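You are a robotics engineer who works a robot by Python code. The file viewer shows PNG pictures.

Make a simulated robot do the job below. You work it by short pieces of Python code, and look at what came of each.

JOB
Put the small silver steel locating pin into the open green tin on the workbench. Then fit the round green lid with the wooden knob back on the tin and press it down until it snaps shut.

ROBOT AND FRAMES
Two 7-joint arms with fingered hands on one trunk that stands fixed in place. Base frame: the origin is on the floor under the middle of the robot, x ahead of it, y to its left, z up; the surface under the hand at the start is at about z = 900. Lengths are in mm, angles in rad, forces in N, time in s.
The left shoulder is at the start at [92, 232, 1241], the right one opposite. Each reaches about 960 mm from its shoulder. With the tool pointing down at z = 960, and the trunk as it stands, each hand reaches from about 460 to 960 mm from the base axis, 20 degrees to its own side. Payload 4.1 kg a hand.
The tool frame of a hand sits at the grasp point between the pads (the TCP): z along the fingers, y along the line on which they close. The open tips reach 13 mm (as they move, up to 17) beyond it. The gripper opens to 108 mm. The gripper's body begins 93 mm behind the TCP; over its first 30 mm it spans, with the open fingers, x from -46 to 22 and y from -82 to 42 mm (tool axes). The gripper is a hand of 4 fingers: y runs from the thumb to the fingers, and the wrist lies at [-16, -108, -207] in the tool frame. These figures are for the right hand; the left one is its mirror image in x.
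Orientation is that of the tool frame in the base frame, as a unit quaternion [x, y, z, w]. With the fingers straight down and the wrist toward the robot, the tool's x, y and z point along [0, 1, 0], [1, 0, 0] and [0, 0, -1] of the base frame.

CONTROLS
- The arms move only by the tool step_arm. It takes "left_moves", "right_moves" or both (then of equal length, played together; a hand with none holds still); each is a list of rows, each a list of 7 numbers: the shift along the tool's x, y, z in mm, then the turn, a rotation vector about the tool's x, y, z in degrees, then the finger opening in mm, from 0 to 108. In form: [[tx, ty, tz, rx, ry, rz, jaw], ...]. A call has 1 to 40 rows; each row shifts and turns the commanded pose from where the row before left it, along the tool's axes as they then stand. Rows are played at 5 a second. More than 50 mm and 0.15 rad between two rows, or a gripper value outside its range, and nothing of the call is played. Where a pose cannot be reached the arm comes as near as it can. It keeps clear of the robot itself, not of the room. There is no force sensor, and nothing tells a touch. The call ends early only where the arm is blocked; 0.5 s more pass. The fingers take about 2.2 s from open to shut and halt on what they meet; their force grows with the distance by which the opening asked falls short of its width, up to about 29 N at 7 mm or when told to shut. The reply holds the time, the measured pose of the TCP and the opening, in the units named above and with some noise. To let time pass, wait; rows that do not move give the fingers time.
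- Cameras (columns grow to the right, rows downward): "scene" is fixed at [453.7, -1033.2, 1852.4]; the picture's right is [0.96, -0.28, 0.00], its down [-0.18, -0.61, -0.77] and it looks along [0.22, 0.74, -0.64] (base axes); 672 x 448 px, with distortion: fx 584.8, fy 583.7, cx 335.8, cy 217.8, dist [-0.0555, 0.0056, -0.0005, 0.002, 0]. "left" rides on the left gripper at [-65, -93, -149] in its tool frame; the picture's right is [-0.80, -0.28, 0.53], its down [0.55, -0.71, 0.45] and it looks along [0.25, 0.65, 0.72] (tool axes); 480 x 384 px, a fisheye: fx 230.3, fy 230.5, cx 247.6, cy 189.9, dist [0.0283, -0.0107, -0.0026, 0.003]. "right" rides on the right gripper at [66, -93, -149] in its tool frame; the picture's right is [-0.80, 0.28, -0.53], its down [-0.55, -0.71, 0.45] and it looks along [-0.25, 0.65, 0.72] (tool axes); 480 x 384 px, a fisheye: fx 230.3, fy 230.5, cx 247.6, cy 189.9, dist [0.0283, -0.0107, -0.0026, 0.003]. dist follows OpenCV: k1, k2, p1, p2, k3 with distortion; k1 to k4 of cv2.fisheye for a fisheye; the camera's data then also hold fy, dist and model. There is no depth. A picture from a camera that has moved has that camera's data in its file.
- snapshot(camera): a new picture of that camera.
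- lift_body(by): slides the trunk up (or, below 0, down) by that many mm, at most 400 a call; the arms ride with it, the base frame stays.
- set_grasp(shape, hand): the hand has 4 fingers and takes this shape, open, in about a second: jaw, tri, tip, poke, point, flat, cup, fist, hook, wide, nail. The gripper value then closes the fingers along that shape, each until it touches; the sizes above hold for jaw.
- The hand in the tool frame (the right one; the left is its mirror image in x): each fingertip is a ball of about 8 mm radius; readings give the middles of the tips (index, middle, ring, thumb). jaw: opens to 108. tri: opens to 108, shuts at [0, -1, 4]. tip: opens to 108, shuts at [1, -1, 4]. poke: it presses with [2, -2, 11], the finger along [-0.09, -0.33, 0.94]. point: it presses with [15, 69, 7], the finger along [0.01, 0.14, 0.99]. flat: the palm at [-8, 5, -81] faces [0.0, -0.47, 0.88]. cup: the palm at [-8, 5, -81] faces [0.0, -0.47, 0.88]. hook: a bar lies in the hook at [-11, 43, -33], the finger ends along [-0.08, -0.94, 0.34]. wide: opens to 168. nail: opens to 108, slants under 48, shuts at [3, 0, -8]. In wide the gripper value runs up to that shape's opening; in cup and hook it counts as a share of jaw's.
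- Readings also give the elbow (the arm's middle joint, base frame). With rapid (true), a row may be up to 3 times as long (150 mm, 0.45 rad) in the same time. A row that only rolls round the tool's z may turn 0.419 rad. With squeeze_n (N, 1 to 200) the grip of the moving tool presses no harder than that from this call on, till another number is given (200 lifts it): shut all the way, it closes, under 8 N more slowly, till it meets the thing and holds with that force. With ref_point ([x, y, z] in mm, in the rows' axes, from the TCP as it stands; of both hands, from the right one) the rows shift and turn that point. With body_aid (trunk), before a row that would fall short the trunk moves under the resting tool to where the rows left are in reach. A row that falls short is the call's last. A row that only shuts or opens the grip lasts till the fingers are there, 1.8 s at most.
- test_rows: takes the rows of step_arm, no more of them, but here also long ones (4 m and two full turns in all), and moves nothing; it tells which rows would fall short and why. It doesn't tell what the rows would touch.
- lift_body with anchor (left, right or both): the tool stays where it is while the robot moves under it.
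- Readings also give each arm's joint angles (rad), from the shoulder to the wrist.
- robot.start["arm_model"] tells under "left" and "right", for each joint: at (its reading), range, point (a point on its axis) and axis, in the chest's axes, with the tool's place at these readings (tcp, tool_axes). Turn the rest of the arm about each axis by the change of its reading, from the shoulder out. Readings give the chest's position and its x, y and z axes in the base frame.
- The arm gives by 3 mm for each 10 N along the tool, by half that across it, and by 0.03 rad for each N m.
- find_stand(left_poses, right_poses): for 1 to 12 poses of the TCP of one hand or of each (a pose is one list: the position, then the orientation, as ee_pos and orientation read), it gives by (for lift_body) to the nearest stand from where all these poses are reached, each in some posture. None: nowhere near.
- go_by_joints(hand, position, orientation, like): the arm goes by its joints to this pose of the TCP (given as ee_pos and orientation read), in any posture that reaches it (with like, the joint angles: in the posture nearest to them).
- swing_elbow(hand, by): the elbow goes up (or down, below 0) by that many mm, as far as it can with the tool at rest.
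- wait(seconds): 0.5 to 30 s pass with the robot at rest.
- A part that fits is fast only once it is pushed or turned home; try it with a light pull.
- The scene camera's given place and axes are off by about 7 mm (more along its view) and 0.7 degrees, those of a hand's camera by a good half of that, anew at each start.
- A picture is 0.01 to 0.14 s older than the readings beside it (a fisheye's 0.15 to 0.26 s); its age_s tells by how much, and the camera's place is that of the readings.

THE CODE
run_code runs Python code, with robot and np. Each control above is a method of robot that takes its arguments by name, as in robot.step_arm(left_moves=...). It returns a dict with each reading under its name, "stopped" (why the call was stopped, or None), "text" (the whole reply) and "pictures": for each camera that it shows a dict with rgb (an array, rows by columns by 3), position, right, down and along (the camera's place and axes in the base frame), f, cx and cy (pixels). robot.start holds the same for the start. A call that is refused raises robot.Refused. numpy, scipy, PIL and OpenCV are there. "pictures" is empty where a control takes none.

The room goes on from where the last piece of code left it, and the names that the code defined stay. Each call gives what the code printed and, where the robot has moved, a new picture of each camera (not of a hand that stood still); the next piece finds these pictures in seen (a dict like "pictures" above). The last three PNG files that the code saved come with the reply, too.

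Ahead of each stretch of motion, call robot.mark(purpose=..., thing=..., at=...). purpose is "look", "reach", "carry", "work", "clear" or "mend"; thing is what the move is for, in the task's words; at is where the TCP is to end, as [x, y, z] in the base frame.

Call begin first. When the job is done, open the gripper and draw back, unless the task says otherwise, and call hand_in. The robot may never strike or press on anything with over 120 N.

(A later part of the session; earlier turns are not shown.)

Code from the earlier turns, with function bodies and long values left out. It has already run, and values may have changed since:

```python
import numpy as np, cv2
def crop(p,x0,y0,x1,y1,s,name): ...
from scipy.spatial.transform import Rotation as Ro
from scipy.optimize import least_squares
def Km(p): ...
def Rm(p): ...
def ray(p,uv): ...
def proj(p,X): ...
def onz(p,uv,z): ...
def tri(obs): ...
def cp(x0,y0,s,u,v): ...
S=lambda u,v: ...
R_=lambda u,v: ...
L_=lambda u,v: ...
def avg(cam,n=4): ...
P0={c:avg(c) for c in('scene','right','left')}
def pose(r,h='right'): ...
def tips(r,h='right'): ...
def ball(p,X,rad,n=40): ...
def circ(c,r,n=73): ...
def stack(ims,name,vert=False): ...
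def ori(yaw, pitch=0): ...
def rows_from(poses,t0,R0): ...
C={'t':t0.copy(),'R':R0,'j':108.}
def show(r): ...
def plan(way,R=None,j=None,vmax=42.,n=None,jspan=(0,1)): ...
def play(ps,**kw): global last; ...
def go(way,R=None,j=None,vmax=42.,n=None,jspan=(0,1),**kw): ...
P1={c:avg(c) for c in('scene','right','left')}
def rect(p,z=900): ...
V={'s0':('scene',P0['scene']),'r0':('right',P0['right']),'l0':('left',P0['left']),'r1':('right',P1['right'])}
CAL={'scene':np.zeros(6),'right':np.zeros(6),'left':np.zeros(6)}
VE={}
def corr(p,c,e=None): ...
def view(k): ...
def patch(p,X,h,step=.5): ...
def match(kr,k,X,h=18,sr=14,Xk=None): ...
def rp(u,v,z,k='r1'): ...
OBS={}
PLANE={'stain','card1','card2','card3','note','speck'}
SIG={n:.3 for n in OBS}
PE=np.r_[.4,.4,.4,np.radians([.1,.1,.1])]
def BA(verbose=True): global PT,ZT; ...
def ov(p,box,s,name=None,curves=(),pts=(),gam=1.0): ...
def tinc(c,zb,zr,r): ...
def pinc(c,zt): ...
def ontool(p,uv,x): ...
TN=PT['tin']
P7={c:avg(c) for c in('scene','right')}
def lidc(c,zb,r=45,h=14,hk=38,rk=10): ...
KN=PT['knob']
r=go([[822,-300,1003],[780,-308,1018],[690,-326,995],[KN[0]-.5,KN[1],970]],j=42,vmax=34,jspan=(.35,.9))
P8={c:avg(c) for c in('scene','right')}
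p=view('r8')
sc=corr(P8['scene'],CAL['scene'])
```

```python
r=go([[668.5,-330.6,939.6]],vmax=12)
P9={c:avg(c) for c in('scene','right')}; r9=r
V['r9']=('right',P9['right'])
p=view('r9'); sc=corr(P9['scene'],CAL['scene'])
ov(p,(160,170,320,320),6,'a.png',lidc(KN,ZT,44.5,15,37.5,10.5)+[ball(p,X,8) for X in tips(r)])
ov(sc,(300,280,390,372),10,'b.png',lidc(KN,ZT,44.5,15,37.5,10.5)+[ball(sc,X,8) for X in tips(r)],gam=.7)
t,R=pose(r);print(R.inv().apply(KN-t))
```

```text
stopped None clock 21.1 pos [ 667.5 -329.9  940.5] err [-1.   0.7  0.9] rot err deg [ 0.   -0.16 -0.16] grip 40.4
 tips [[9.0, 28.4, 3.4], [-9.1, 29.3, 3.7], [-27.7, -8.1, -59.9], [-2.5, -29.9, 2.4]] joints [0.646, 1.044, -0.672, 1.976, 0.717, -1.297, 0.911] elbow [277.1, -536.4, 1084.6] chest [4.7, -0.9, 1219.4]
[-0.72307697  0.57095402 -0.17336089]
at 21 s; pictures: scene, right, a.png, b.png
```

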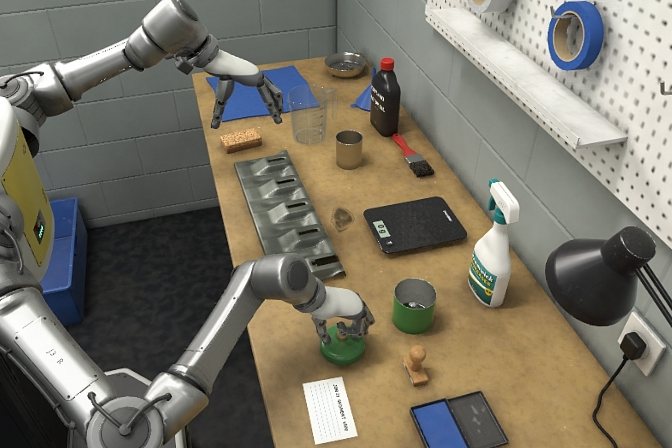

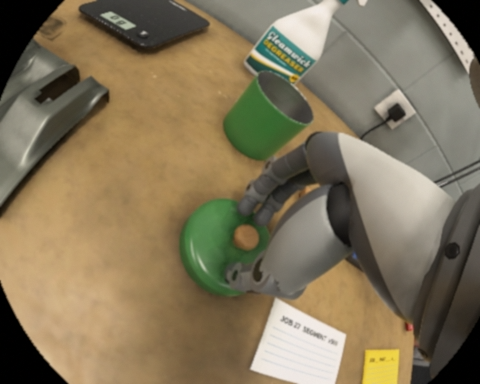

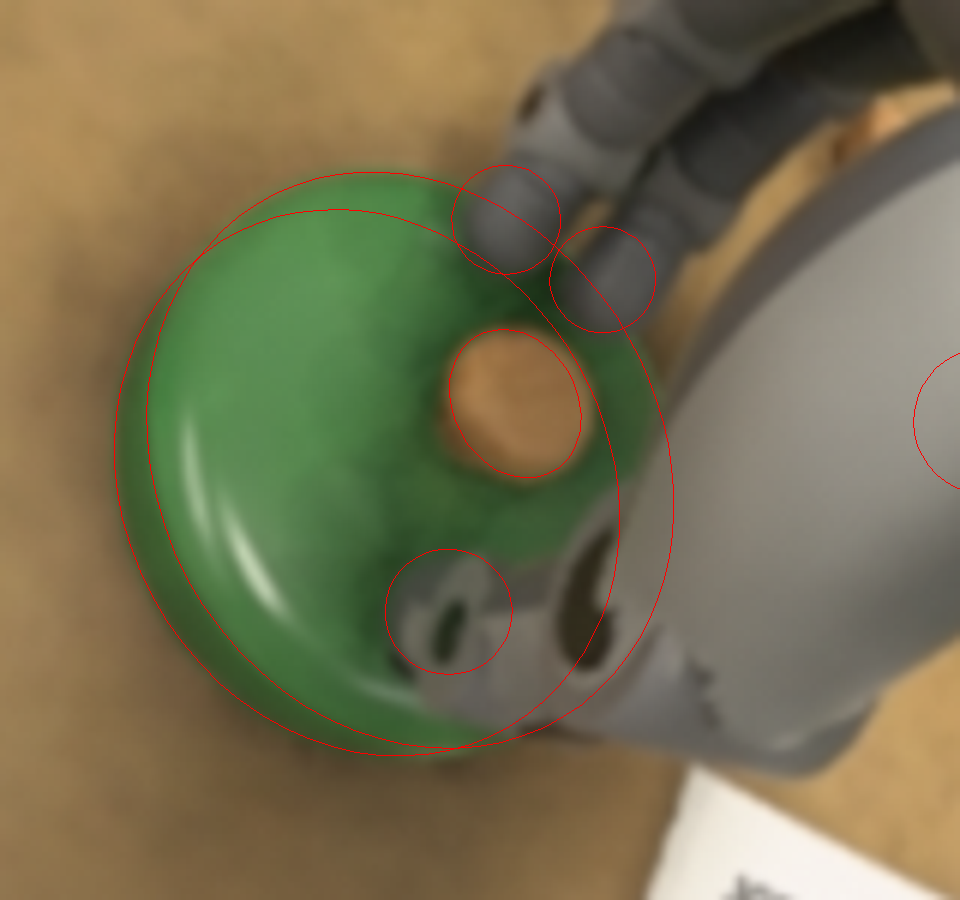

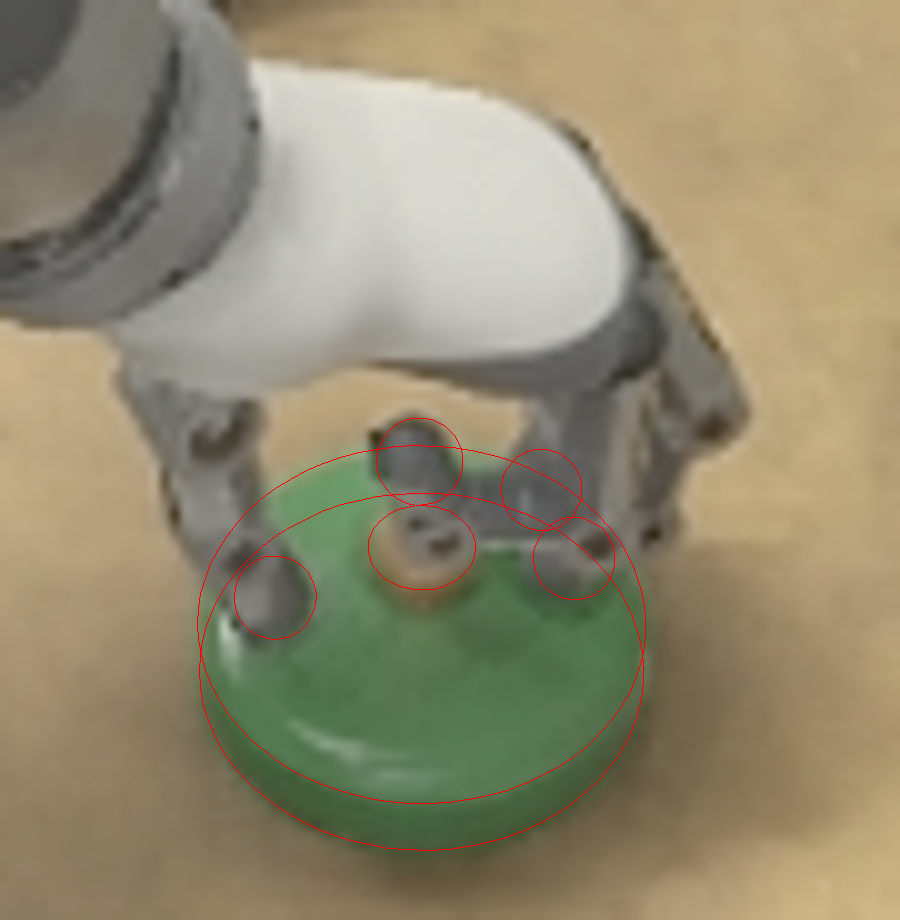

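```python
tg=C['t']+[0,-.7,1.5]
r=play([(tg,C['R'],30),(tg,C['R'],13)],squeeze_n=16)
P10={c:avg(c) for c in('scene','right')}; r10=r
V['r10']=('right',P10['right'])
p=view('r10'); sc=corr(P10['scene'],CAL['scene'])
ov(p,(160,170,320,320),6,'a.png',lidc(KN,ZT,44.5,15,37.5,10.5)+[ball(p,X,8) for X in tips(r)])
ov(sc,(300,280,390,372),10,'b.png',lidc(KN,ZT,44.5,15,37.5,10.5)+[ball(sc,X,8) for X in tips(r)],gam=.7)
t,R=pose(r);print(R.inv().apply(KN-t))
```

```text
stopped None clock 22.6 pos [ 667.  -329.9  942.5] err [-1.5  1.4  1.4] rot err deg [ 0.   -0.16 -0.16] grip 16.0
 tips [[9.1, 15.3, 3.9], [-10.1, 13.3, 3.5], [-27.2, -7.4, -65.0], [-0.2, -13.3, 1.9]] joints [0.654, 1.056, -0.682, 1.977, 0.726, -1.29, 0.918] elbow [281.9, -537.8, 1087.5] chest [6.2, -1.4, 1218.3]
[-0.7188337   1.07096002  1.82663311]
at 23 s; pictures: scene, right, a.png, b.png
```

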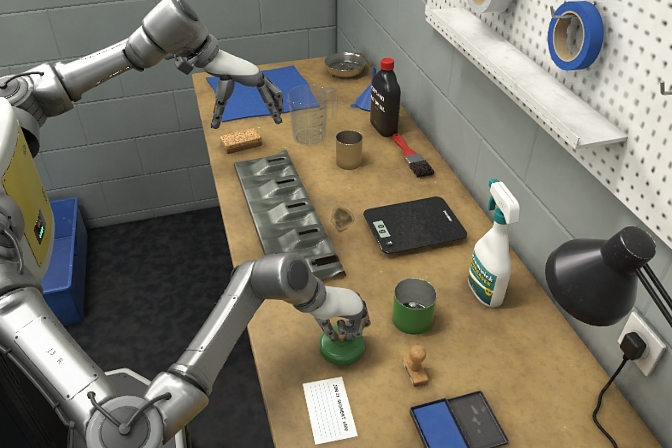

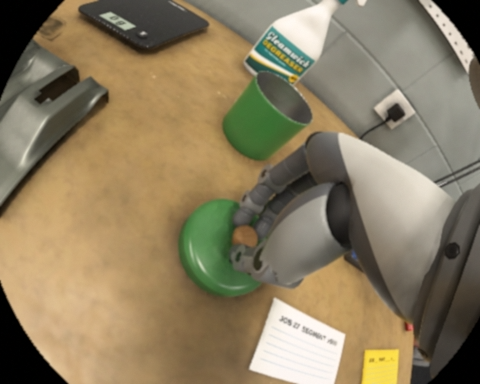

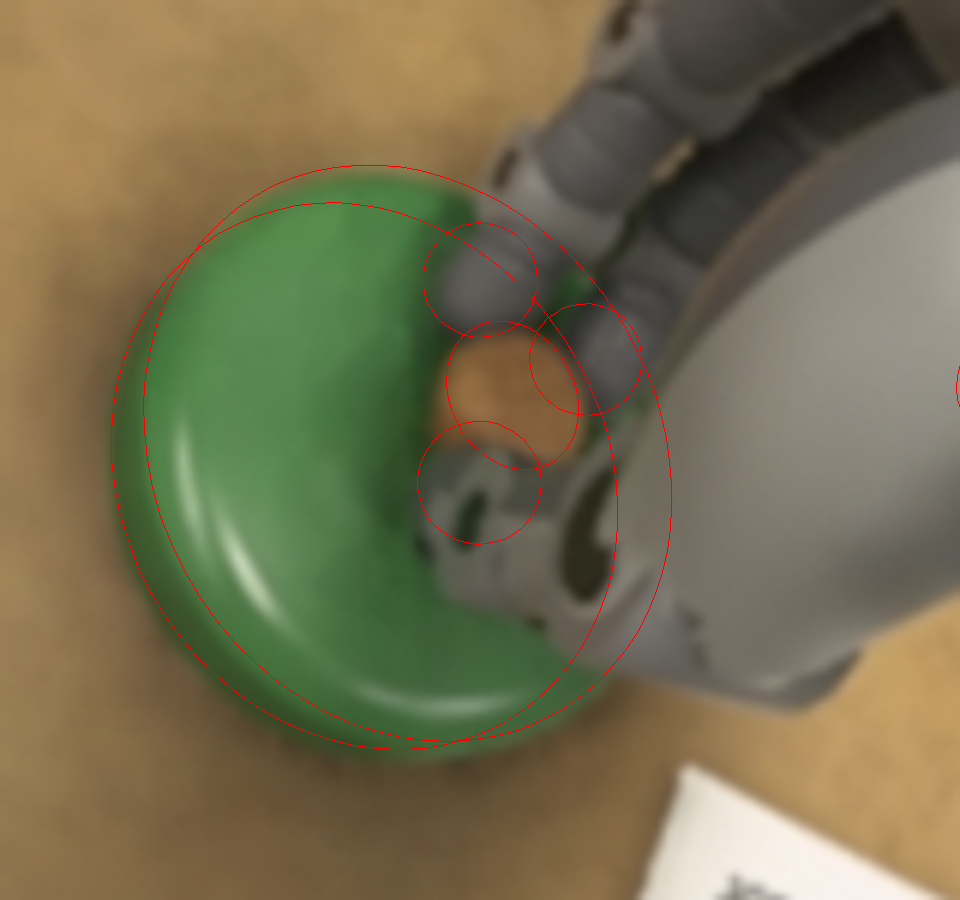

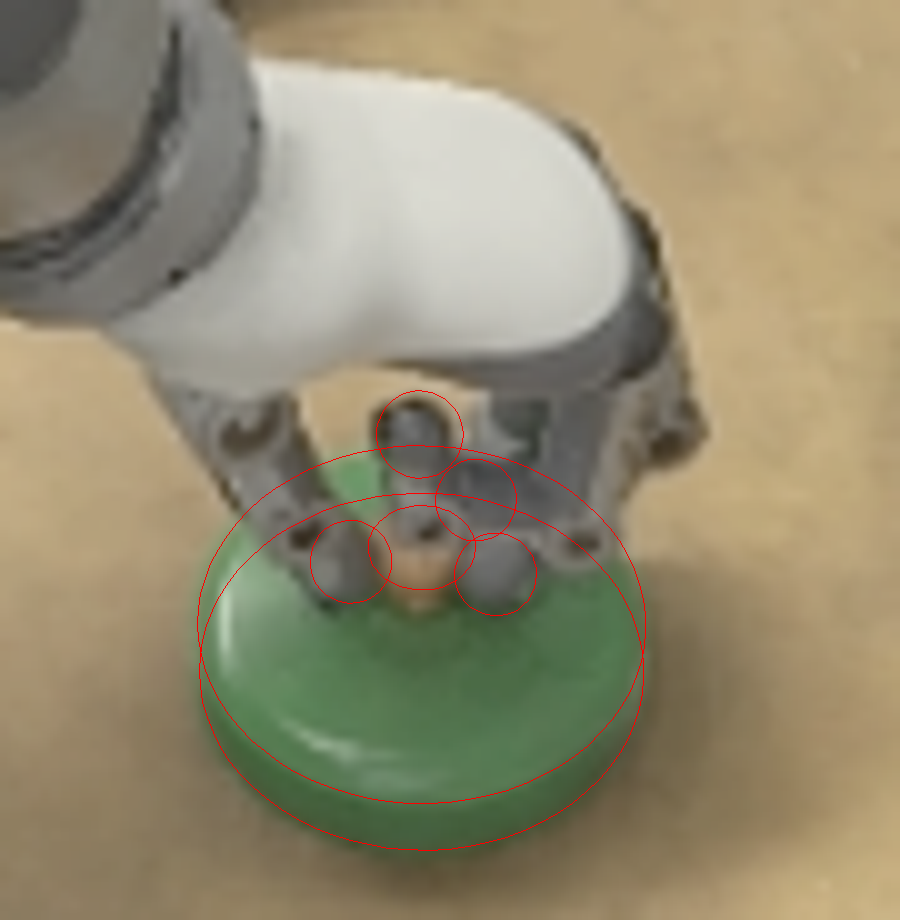

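```python
robot.mark(purpose='carry',thing='round green lid with the wooden knob',at=[829,-301.5,1012])
r=go([[673,-330.5,985],[720,-322,1039],[800,-307,1043],[830.5,-302.3,1028]],vmax=28)
P11={c:avg(c,6) for c in('scene','right')}; r11=r
V['r11']=('right',P11['right'])
p=view('r11'); sc=corr(P11['scene'],CAL['scene'])
t,R=pose(r); LT=pose(r10)[1].inv().apply(np.r_[KN[:2],ZT]-pose(r10)[0]); Lc=t+R.apply(LT); print(LT,Lc); TN=PT['tin']
ov(p,(140,170,300,320),6,'a.png',lidc(Lc,Lc[2],44.5,15,37.5,10.5)+tinc(TN,ZT,TN[2],42.3))
ov(sc,(375,245,460,340),10,'b.png',lidc(Lc,Lc[2],44.5,15,37.5,10.5)+tinc(TN,ZT,TN[2],42.3),gam=.7)
```

```text
stopped None clock 25.7 pos [ 828.2 -299.7 1030.3] err [-2.3  2.6  2.3] rot err deg [ 0.   -0.16 -0.16] grip 15.0
 tips [[10.5, 14.0, 4.2], [-10.1, 13.3, 3.5], [-26.7, -4.4, -71.0], [-0.1, -15.3, 2.1]] joints [1.1, 0.81, -0.77, 1.37, 0.873, -1.286, 0.663] elbow [406.0, -438.9, 1151.1] chest [5.8, -2.3, 1217.5]
[-0.61229349  1.07111072 39.48859886] [ 829.27299652 -300.42096563  990.81328694]
at 26 s; pictures: scene, right, a.png, b.png
```

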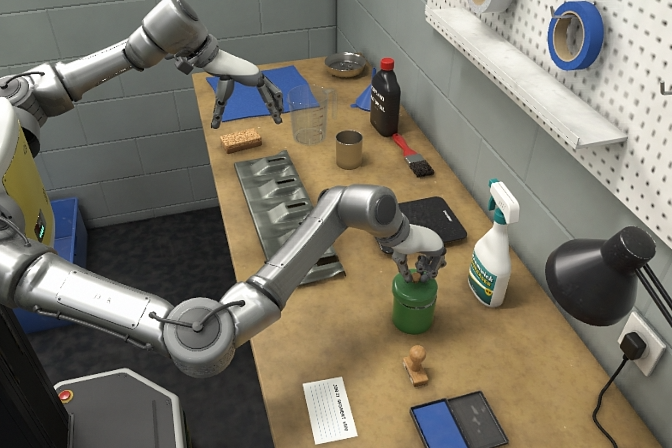

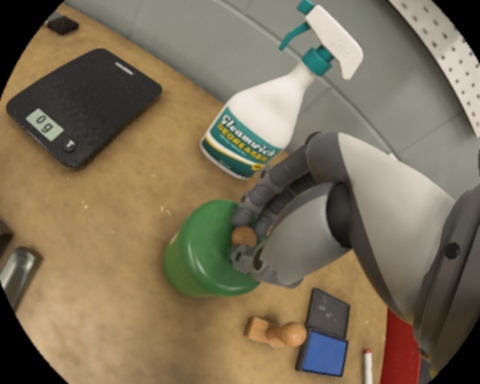

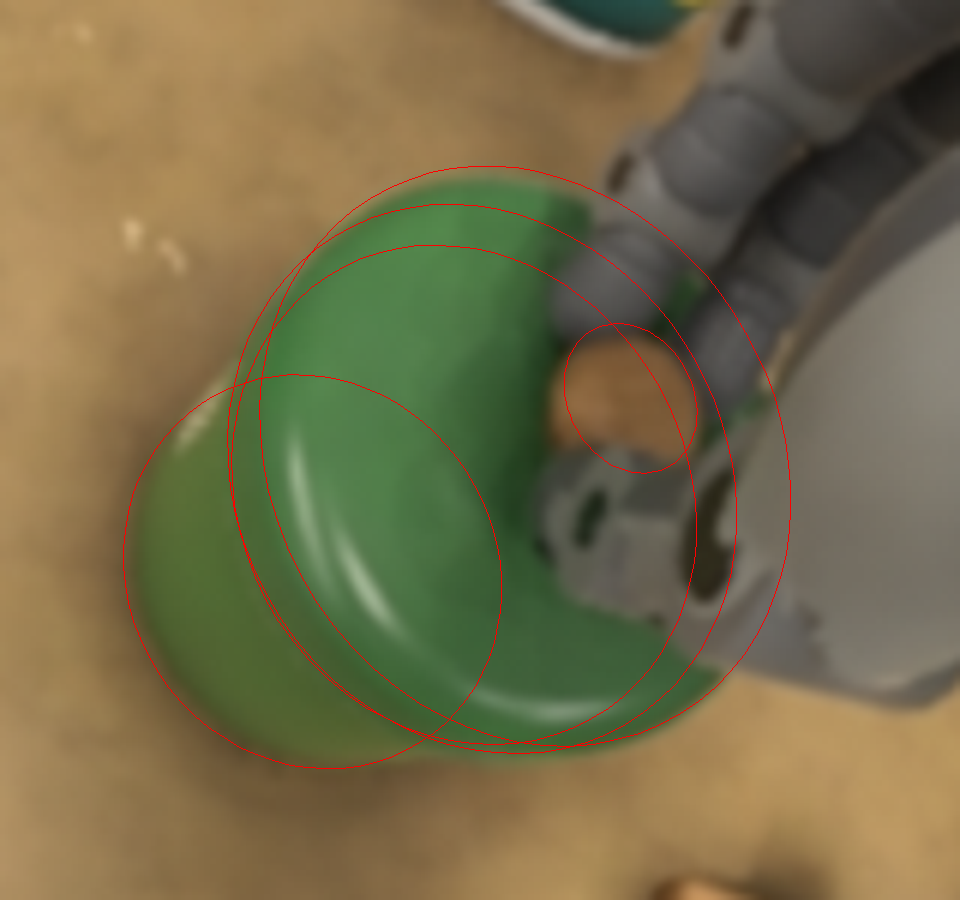

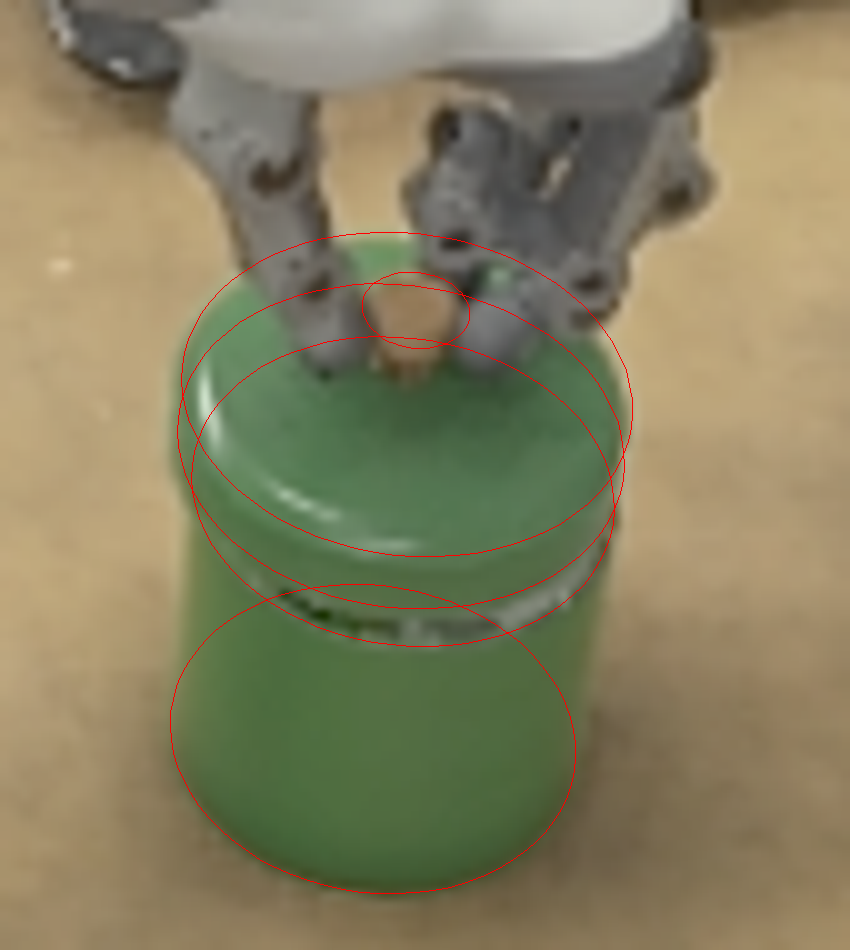

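```python
from scipy.spatial import ConvexHull
from scipy.ndimage import map_coordinates
def solid(c,prof,tilt=(0,0),n=120):
    t=np.linspace(0,2*np.pi,n,endpoint=False)
    Pp=np.vstack([np.c_[r*np.cos(t),r*np.sin(t),np.full(n,h)] for r,h in prof])
    return np.array(c)+Ro.from_rotvec(np.radians([tilt[0],tilt[1],0])).apply(Pp)
def hull(p,X):
    uv=proj(p,X);h=ConvexHull(uv);return uv[h.vertices],h.equations
def sdist(p,X,E):
    _,eq=hull(p,X);return (E@eq[:,:2].T+eq[:,2]).max(1)
def edges(p,X,w=4,step=1.5):
    poly,_=hull(p,X);poly=np.vstack([poly,poly[:1]]);s=np.r_[0,np.cumsum(np.linalg.norm(np.diff(poly,axis=0),axis=1))]
    u=np.arange(0,s[-1],step);q=np.c_[np.interp(u,s,poly[:,0]),np.interp(u,s,poly[:,1])]
    tg=np.roll(q,-1,0)-np.roll(q,1,0);tg/=np.linalg.norm(tg,axis=1)[:,None];nn=np.c_[tg[:,1],-tg[:,0]]
    a=p['rgb'].astype(float);k=np.arange(-w,w+.01,.25);out=[]
    for qq,n in zip(q,nn):
        xy=qq+np.outer(k,n)
        if xy.min()<1 or xy[:,0].max()>a.shape[1]-2 or xy[:,1].max()>a.shape[0]-2: continue
        c=np.array([map_coordinates(a[...,i],[xy[:,1],xy[:,0]],order=1) for i in range(3)]).T
        ci,co=c[:3].mean(0),c[-3:].mean(0)
        if not(ci[1]>1.15*ci[0] and ci[1]>1.2*ci[2] and co[0]>1.1*co[1] and co[1]>1.25*co[2] and co[0]>70): continue
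        g=c[:,1]-c[:,0];m=(g[:3].mean()+g[-3:].mean())/2;i=np.where((g[:-1]>m)&(g[1:]<=m))[0]
        if len(i)==1: i=i[0];out.append(qq+n*(k[i]+.25*(g[i]-m)/(g[i]-g[i+1])))
    return np.array(out).reshape(-1,2)
# add static features to the later hand views
for k in('r8','r9','r10','r11'):
    for n,h,sr,ref in(('disp',30,10,'r3'),('speck',7,5,'r3'),('speck2',12,5,'r6'),('card1',18,8,'r1'),('card2',18,8,'r1'),('card3',16,8,'r1'),('note',14,8,'r1')):
        u=proj(view(k),PT[n])
        if not(15<u[0]<465 and 15<u[1]<370): continue
        uv,s=match(ref,k,onz(view(ref),OBS[n][ref],PT[n][2]),h,sr)
        if s>.9 and np.linalg.norm(uv-u)<4: OBS[n][k]=uv; print(k,n,round(float(s),2),(uv-u).round(1))
OBS['knob']['r8']=cp(160,180,6,412,399);OBS['knob']['r9']=cp(160,170,6,517,403)
BA()
```

```text
r8 disp 0.98 [-0.1  1. ]
r8 speck 0.91 [-0.3  1.5]
r8 speck2 0.95 [-0.2  1.8]
r8 card1 0.97 [-0.2  0.9]
r8 card2 1.0 [-0.4  0.6]
r8 card3 0.93 [0.4 0.6]
r8 note 0.99 [-0.3  0.7]
r9 disp 0.97 [ 0.8 -0.2]
r9 speck2 0.95 [0.9 0.7]
r9 card1 0.97 [1.5 0.6]
r9 card2 1.0 [1.  0.4]
r9 card3 0.98 [1.5 0.3]
r9 note 0.98 [1.  0.4]
r10 disp 0.98 [0.1 0.5]
r10 speck2 0.94 [0.3 1.4]
r10 card1 0.99 [0.8 1.3]
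r10 card2 1.0 [0.2 0.7]
r10 card3 0.98 [0.8 0.8]
r10 note 0.99 [0.2 0.7]
r11 disp 0.99 [ 2.1 -0.2]
r11 speck 0.93 [ 2.1 -0.4]
r11 speck2 0.99 [ 1.8 -0. ]
cost 42.1 table 902.9 1.1
scene [1.8 2.5 2.7] [-0.12 -0.26  0.14]
right [ 1.5 -1.4  0.4] [ 0.02  0.02 -0.21]
left [-0.6 -0.5  5.4] [ 0.08 -0.13 -0.12]
stain [785.8  53.7 902.9] sd [0.9 1.1 1.1] {'r1': [0.1, 0.1], 's0': [0.2, 0.1], 'r0': [-0.0, -0.1], 'l0': [0.1, -0.1], 'r3': [-0.0, -0.0], 'r4': [-0.1, -0.1]}
card1 [ 647.1 -399.1  903.2] sd [0.8 0.8 1.1] {'r1': [0.0, 0.2], 's0': [0.0, 0.1], 'r0': [0.1, 0.2], 'l0': [-0.2, -0.0], 'r8': [0.2, 0.1], 'r9': [-0.2, -0.0], 'r10': [-0.2, -0.2]}
card2 [ 638.6 -527.3  903.1] sd [0.9 0.9 1.1] {'r1': [-0.2, -0.1], 's0': [0.1, 0.2], 'r0': [-0.1, 0.1], 'r8': [0.1, 0.1], 'r9': [-0.1, -0.1], 'r10': [0.1, 0.0]}
card3 [ 571.9 -395.3  903. ] sd [0.8 0.8 1.1] {'r1': [0.1, -0.1], 's0': [0.0, 0.1], 'r0': [0.3, -0.2], 'l0': [0.3, -0.0], 'r8': [-0.2, 0.1], 'r9': [-0.1, 0.0], 'r10': [-0.0, 0.0]}
disp [859.4 -31.7 920.8] sd [0.9 0.9 1.1] {'r1': [0.2, 0.2], 's0': [0.0, -0.3], 'r0': [-0.1, -0.1], 'l0': [0.1, -0.1], 'r3': [0.1, -0.1], 'r4': [-0.0, -0.2], 'r6': [-0.1, 0.0], 'r7': [0.0, -0.0], 'r8': [-0.0, 0.1], 'r9': [-0.0, 0.3], 'r10': [0.2, 0.2], 'r11': [-0.3, -0.0]}
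note [ 625.  -582.5  903. ] sd [1.  1.1 1.1] {'r1': [-0.1, -0.2], 'r0': [-0.0, 0.3], 'r8': [0.1, -0.0], 'r9': [-0.1, -0.1], 'r10': [0.1, -0.0]}
pintop [ 783.4 -119.9  942.6] sd [1.5 1.3 2. ] {'s0': [0.1, -0.1], 'r0': [-0.2, -0.1], 'l0': [-0.1, -0.0], 'r1': [0.1, 0.2]}
collar [ 783.2 -120.7  912.9] sd [1.5 1.3 2.2] {'s0': [0.0, -0.0], 'r0': [-0.1, -0.6], 'l0': [-0.1, 0.5], 'r1': [0.4, 0.3]}
speck [ 814.6 -150.5  902.3] sd [0.8 0.8 1.1] {'s0': [-0.1, -0.2], 'l0': [0.0, -0.0], 'r1': [-0.0, 0.1], 'r3': [0.1, 0.1], 'r4': [0.1, -0.1], 'r6': [-0.0, 0.1], 'r7': [-0.0, -0.1], 'r8': [0.2, -0.2], 'r11': [-0.2, 0.1]}
knob [ 668.3 -330.3  939.7] sd [0.9 0.8 1.2] {'s0': [-0.1, 0.0], 'r0': [-0.0, 0.1], 'l0': [-0.4, 0.3], 'r8': [-0.2, -0.1], 'r9': [0.4, 0.1]}
tin [ 830.3 -302.2  979. ] sd [1.3 1.2 1.6] {'s0': [-0.3, 0.1], 'r0': [0.2, 0.1], 'l0': [-0.4, -0.1]}
stamp [ 784.  -429.8  963.4] sd [1.  1.  1.2] {'s0': [-0.5, 0.1], 'r0': [0.1, 0.2], 'l0': [0.0, -0.0], 'r3': [0.1, -0.3], 'r6': [-0.1, 0.0], 'r7': [0.1, -0.1]}
pintop2 [ 780.3 -172.6  942.9] sd [1.1 0.9 1.5] {'s0': [-0.2, 0.2], 'r4': [0.0, -0.1]}
collar2 [ 780.3 -172.6  912.1] sd [1.2 1.  1.8] {'s0': [-0.3, 0.2], 'r4': [0.1, -0.1]}
speck2 [ 871.5 -230.9  902.6] sd [0.9 0.8 1.1] {'r6': [0.0, 0.1], 'r7': [0.1, 0.3], 'r8': [-0.0, -0.3], 'r9': [0.0, -0.1], 'r10': [-0.0, -0.2], 'r11': [0.0, -0.0]}
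('fix', 's0', (np.float64(805.0), np.float64(-179.0), np.float64(932.0))) [0.3 0.2]
('fix', 's0', (np.float64(749.0), np.float64(-181.0), np.float64(934.0))) [ 0.3 -0.3]
('fix', 's0', (np.float64(773.0), np.float64(-202.0), np.float64(997.0))) [-0.1  0.6]
('fix', 's0', (np.float64(808.0), np.float64(-121.0), np.float64(968.0))) [-0.1 -0.8]
('fix', 's0', (np.float64(753.0), np.float64(-124.0), np.float64(970.0))) [-0.1 -0.7]
('fix', 's0', (np.float64(565.0), np.float64(-510.0), np.float64(1212.0))) [0.2 0.1]
('fix', 's0', (np.float64(443.0), np.float64(-488.0), np.float64(1210.0))) [ 1.5 -2.1]
('fix', 's0', (np.float64(504.0), np.float64(-7.0), np.float64(1256.0))) [0.3 0.4]
('fix', 's0', (np.float64(627.0), np.float64(-23.0), np.float64(1253.0))) [0.3 0.8]
('fix', 'r4', (np.float64(803.0), np.float64(-162.0), np.float64(932.0))) [0.4 0.9]
('fix', 'r4', (np.float64(805.0), np.float64(-179.0), np.float64(932.0))) [-1.4  1.2]
at 26 s; pictures: none, as the robot has not moved
```

```python
SC=lambda q:corr(q['scene'],CAL['scene'])
def tinS(x): return solid([x[0],x[1],ZT],[(x[2]-1,0),(x[2],1),(x[2],x[3])])
tv={'s0':SC(P0),'s10':SC(P10),'r0':view('r0'),'l0':view('l0'),'r1':view('r1'),'r3':view('r3'),'r6':view('r6'),'r7':view('r7'),'r8':view('r8'),'r9':view('r9')}
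xt=np.array([830,-302.2,42.3,76])
E={k:edges(p,tinS(xt),3 if k[0]=='s' else 4) for k,p in tv.items()}
f=lambda x:np.concatenate([sdist(p,tinS(x),E[k]) for k,p in tv.items() if len(E[k])]+[[(x[3]-76)/.2]])
s=least_squares(f,xt,loss='soft_l1',f_scale=.4,diff_step=None,x_scale=1);xt=s.x;print('tin',xt)
for k,p in tv.items():
    if len(E[k]): e=sdist(p,tinS(xt),E[k]);print(k,len(e),e.mean().round(2),e.std().round(2))
def lprof(y): return [(y[0],0),(y[0],y[1]),(y[0]-1.5,y[1]+y[2]*.6),(y[0]-5,y[1]+y[2]),(10,y[1]+y[2]+3)]
lv={'s0':SC(P0),'s1':SC(P1),'r0':view('r0'),'l0':view('l0'),'r1':view('r1'),'r8':view('r8'),'r9':view('r9')}
xl=np.array([668,-330.5,44.5,13,4]);LS=lambda x:solid([x[0],x[1],ZT],lprof(x[2:]))
EL={k:edges(p,LS(xl),3 if k[0]=='s' else 4) for k,p in lv.items()}
f=lambda x:np.concatenate([sdist(p,LS(x),EL[k]) for k,p in lv.items() if len(EL[k])]+[[(x[4]-4)/.5]])
s=least_squares(f,xl,loss='soft_l1',f_scale=.4);xl=s.x;print('lid',xl)
for k,p in lv.items():
    e=sdist(p,LS(xl),EL[k]);print(k,len(e),e.mean().round(2),e.std().round(2))
print(PT['knob'],PT['tin'])
stack([ov(P11['scene'],(385,260,445,340),12,gam=.8),ov(P11['right'],(155,190,275,305),8,gam=.7)],'a.png')
```

```text
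tin [ 830.10463272 -301.82090645   41.90032016   75.99105147]
s0 56 0.25 0.28
s10 58 0.24 0.27
r0 48 -0.26 0.16
l0 46 -0.32 0.3
r1 71 -0.15 0.18
r3 75 -0.06 0.45
r6 58 0.04 0.21
r7 82 0.12 0.17
r8 93 -0.08 0.23
r9 110 -0.03 0.24
lid [ 668.13274739 -330.11554191   44.55650719   14.30553534    3.83563631]
s0 90 0.05 0.22
s1 90 0.08 0.21
r0 83 -0.15 0.2
l0 77 -0.06 0.21
r1 107 0.01 0.22
r8 149 -0.09 0.19
r9 127 0.1 0.3
[ 668.28836035 -330.32771432  939.71003175] [ 830.27168543 -302.22865173  978.99864681]
at 26 s; pictures: a.png
```

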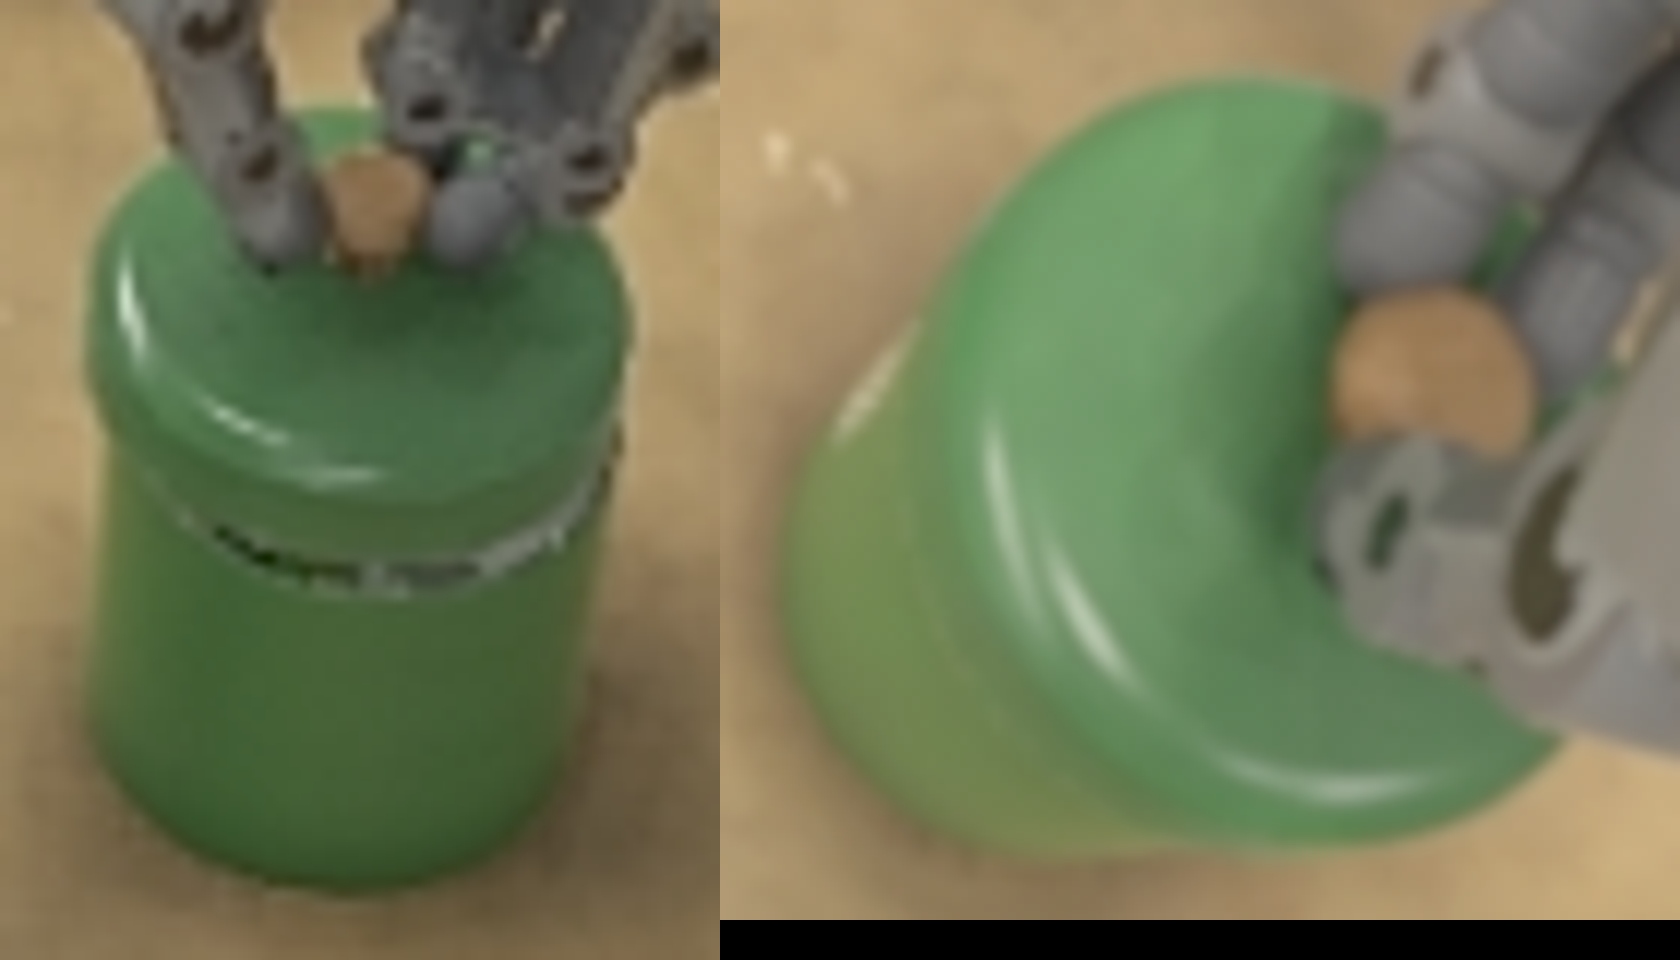

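```python
def knobpt(y): return np.array(y[:3])+Ro.from_rotvec(np.radians([y[3],y[4],0])).apply([0,0,PT['knob'][2]-ZT])
LH=lambda y:solid(y[:3],lprof(xl[2:]),y[3:5])
def fitlid(views,y0,extra=(),kn=(),withtin=True):
    y=np.array(y0,float)
    for it in range(2):
        EE={}
        for k,p in views.items():
            e=edges(p,LH(y),3 if k[0]=='s' else 4,1.0)
            if withtin: e=e[sdist(p,tinS(xt),e)>2.0]
            EE[k]=e
        def f(y):
            o=[sdist(p,LH(y),EE[k])/.3 for k,p in views.items()]
            for k,uv in extra: o.append(sdist(views[k],LH(y),np.array(uv))/.3)
            for k,uv in kn: o.append((proj(views[k],knobpt(y))-uv)/.3)
            return np.concatenate(o)
        s=least_squares(f,y,loss='soft_l1',f_scale=1.5);y=s.x
    sd=np.sqrt(np.diag(np.linalg.inv(s.jac.T@s.jac)))
    print('lid',y.round(2),'sd',sd.round(2),{k:(len(e),sdist(views[k],LH(y),e).mean().round(2),sdist(views[k],LH(y),e).std().round(2)) for k,e in EE.items()})
    return y
vv={'s':SC(P11),'r':view('r11')}
y=fitlid(vv,[*Lc,0,0])
ex=[('s',[cp(385,260,12,u,v) for u,v in[(240,528),(300,553),(360,564),(440,560),(500,540),(560,502)]])]
y=fitlid(vv,y,ex,[('s',cp(385,260,12,376,200)),('r',cp(155,190,8,1436-720,385))])
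print('offset to tin',y[:2]-xt[:2],'gap',y[2]-ZT-76)
print('check on table',fitlid({'s':SC(P10),'r':view('r10')},[668,-330,ZT,0,0],withtin=False))
def lc(y): return [solid(y[:3],[q],y[3:5]) for q in lprof(xl[2:])[:2]]
stack([ov(vv['s'],(385,260,445,340),12,None,lc(y)+tinc(xt,ZT,ZT+76,42),[knobpt(y)],gam=.8),ov(vv['r'],(155,190,275,305),8,None,lc(y)+tinc(xt,ZT,ZT+76,42),[knobpt(y)],gam=.7)],'a.png')
```

```text
lid [ 8.2799e+02 -2.9984e+02  9.8845e+02  1.2300e+00 -8.0000e-02] sd [0.06 0.06 0.14 0.46 0.42] {'s': (44, np.float64(0.02), np.float64(0.17)), 'r': (112, np.float64(0.01), np.float64(0.15))}
lid [ 8.2797e+02 -2.9986e+02  9.8853e+02  9.2000e-01  1.4000e-01] sd [0.06 0.06 0.12 0.34 0.31] {'s': (42, np.float64(0.0), np.float64(0.22)), 'r': (112, np.float64(0.02), np.float64(0.14))}
offset to tin [-2.13341798  1.95801026] gap 9.642946353857042
lid [ 6.6768e+02 -3.3062e+02  9.0290e+02 -5.0000e-01 -1.9400e+00] sd [0.07 0.07 0.11 0.33 0.25] {'s': (84, np.float64(0.12), np.float64(0.26)), 'r': (204, np.float64(-0.04), np.float64(0.19))}
check on table [ 6.67684076e+02 -3.30621765e+02  9.02902210e+02 -4.98399707e-01
 -1.94438346e+00]
at 26 s; pictures: a.png
```

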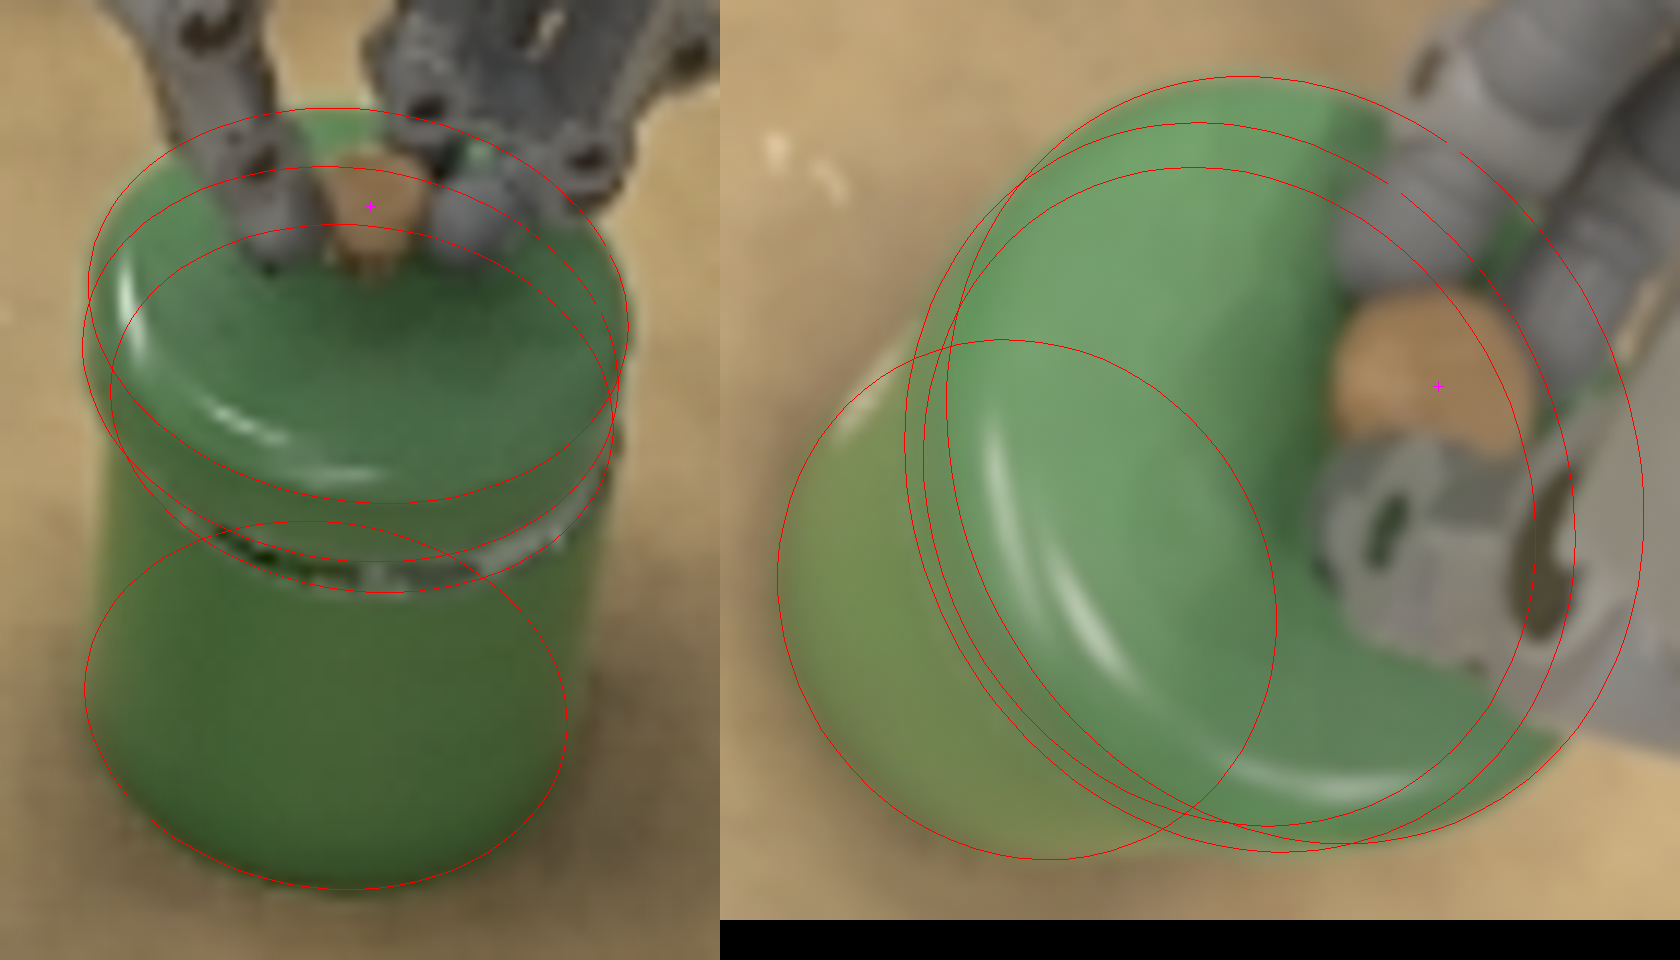

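```python
np.set_printoptions(suppress=True)
robot.mark(purpose='carry',thing='round green lid with the wooden knob',at=[830.3,-301.7,1022])
r=go([C['t']+[2.3,-2.0,-7.5]],n=3)
def look(name,y0):
    Q={c:avg(c,6) for c in('scene','right')}
    V[name]=('right',Q['right'])
    for n,h,sr,ref in(('disp',30,10,'r3'),('speck',7,5,'r3'),('speck2',12,5,'r6')):
        uv,s=match(ref,name,onz(view(ref),OBS[n][ref],PT[n][2]),h,sr)
        if s>.88: OBS[n][name]=uv
    ns=[n for n in OBS if name in OBS[n]]
    s=least_squares(lambda e:np.r_[e,np.concatenate([(proj(corr(Q['right'],CAL['right'],e*PE*1.5),PT[n])-OBS[n][name])/.2 for n in ns])],np.zeros(6))
    VE[name]=s.x*PE*1.5; print(ns,VE[name][:3].round(2))
    vv={'s':SC(Q),'r':view(name)}
    y=fitlid(vv,y0); print('offset to tin',(y[:2]-xt[:2]).round(2),'gap',round(y[2]-ZT-76,2))
    stack([ov(vv['s'],(385,260,445,340),12,None,lc(y)[:1]+tinc(xt,ZT,ZT+76,42)[:1],[knobpt(y)],gam=.8),ov(vv['r'],(155,190,275,305),8,None,lc(y)[:1]+tinc(xt,ZT,ZT+76,42)[:1],[knobpt(y)],gam=.7)],'a.png')
    return Q,y
P12,y12=look('r12',y+[2.3,-2,-7.5,0,0])
```

```text
stopped None clock 26.8 pos [ 830.4 -303.5 1022.1] err [-2.4  0.8  1.6] rot err deg [ 0.   -0.16 -0.16] grip 13.8
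 tips [[8.5, 14.0, 3.7], [-8.6, 14.4, 4.1], [-26.7, -4.4, -71.0], [-0.3, -14.8, 2.6]] joints [1.093, 0.805, -0.771, 1.354, 0.869, -1.271, 0.653] elbow [408.4, -435.4, 1148.2] chest [5.9, -2.3, 1217.5]
['disp', 'speck', 'speck2'] [-0.27  0.12 -0.48]
lid [ 830.75 -302.83  981.21    0.87   -2.32] sd [0.07 0.07 0.14 0.45 0.42] {'s': (37, np.float64(-0.12), np.float64(0.21)), 'r': (98, np.float64(0.02), np.float64(0.17))}
offset to tin [ 0.64 -1.01] gap 2.32
at 27 s; pictures: scene, right, a.png
```

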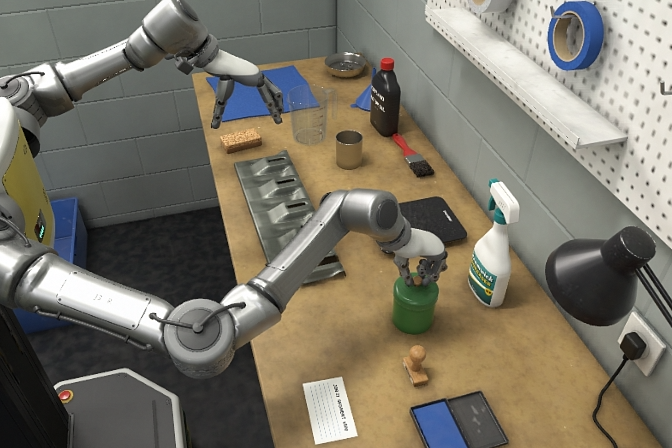

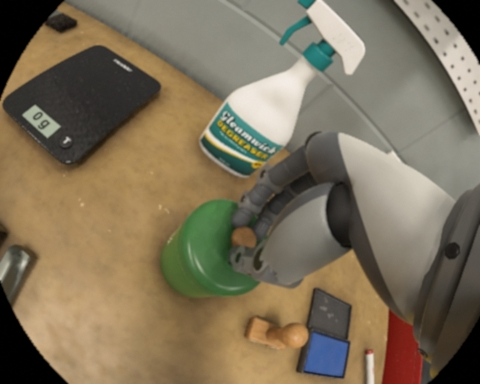

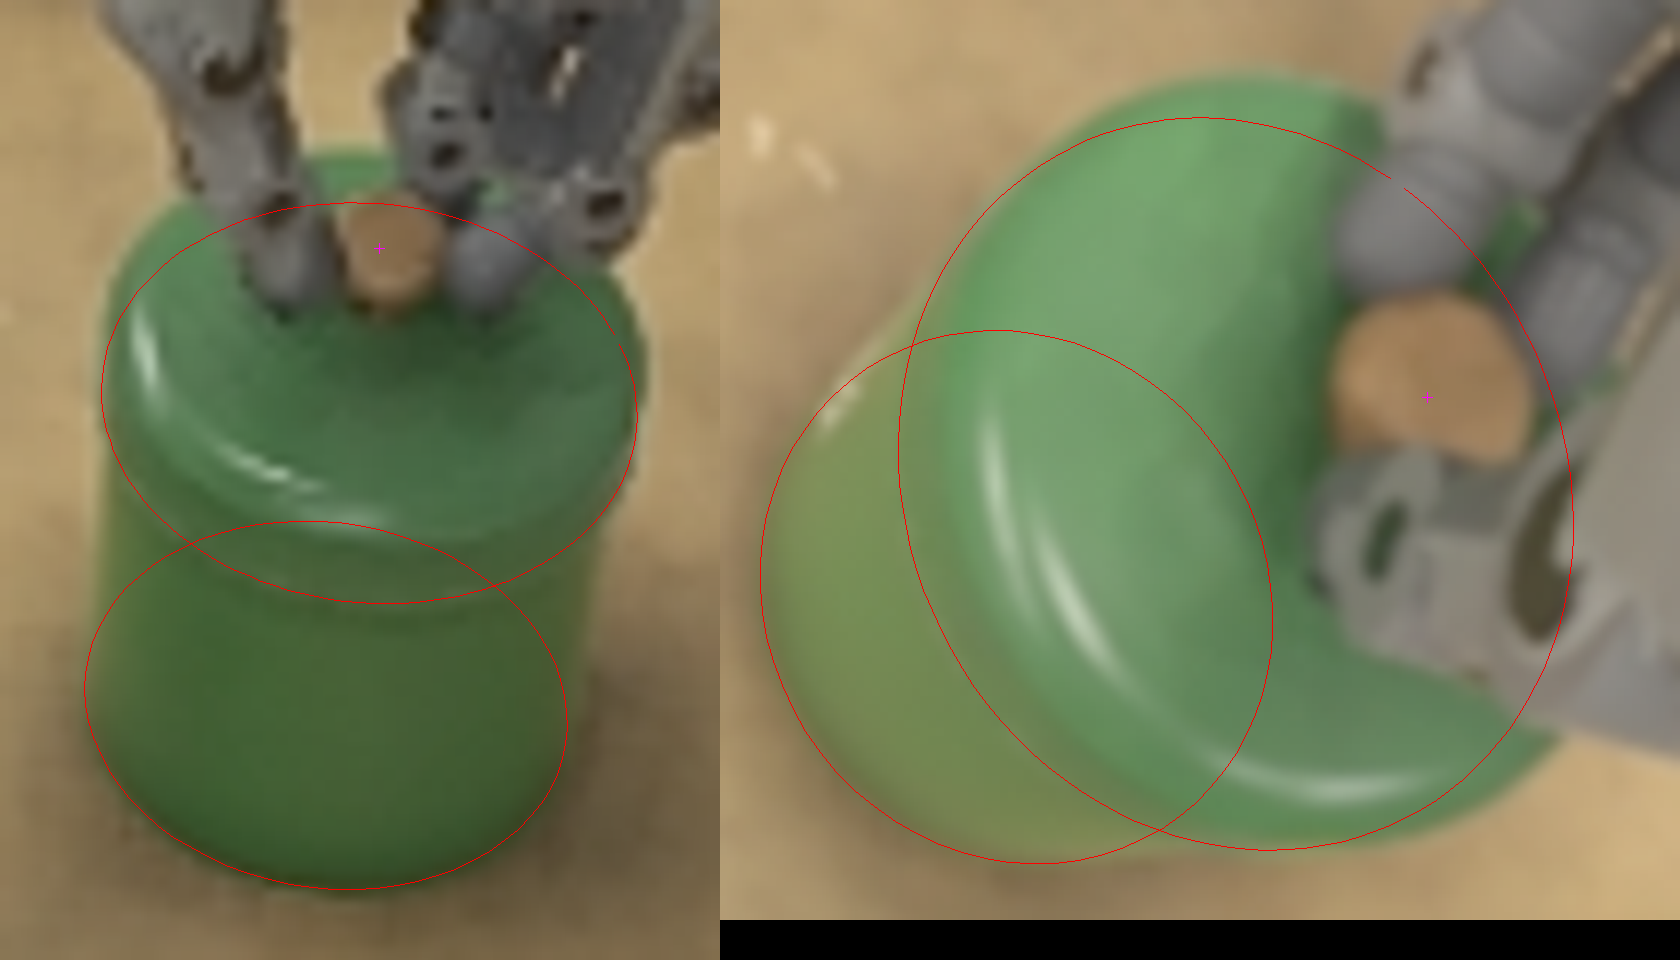

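```python
robot.mark(purpose='carry',thing='round green lid with the wooden knob',at=[830,-302.3,1012])
a=C['t'].copy()
r=play([(a+[-.4,.8,-1.5],C['R'],13),(a+[-.5,.9,-4],C['R'],13),(a+[-.5,.9,-7],C['R'],13),(a+[-.5,.9,-10],C['R'],13)])
P13,y13=look('r13',y12+[-.5,.9,-8,0,2])
```

```text
stopped None clock 28.1 pos [ 831.3 -302.  1012.7] err [-1.   1.4  2.2] rot err deg [ 0.   -0.16 -0.16] grip 13.9
 tips [[8.5, 14.0, 3.7], [-8.6, 14.4, 4.1], [-26.7, -4.4, -71.0], [-0.3, -14.8, 2.6]] joints [1.08, 0.799, -0.775, 1.351, 0.859, -1.258, 0.656] elbow [407.8, -434.6, 1138.3] chest [5.9, -2.2, 1217.5]
['disp', 'speck', 'speck2'] [-0.03 -0.74 -0.12]
lid [ 830.98 -302.46  971.61   -0.15   -2.41] sd [0.08 0.07 0.14 0.42 0.43] {'s': (25, np.float64(-0.13), np.float64(0.23)), 'r': (100, np.float64(-0.02), np.float64(0.16))}
offset to tin [ 0.88 -0.64] gap -7.28
at 28 s; pictures: scene, right, a.png
```

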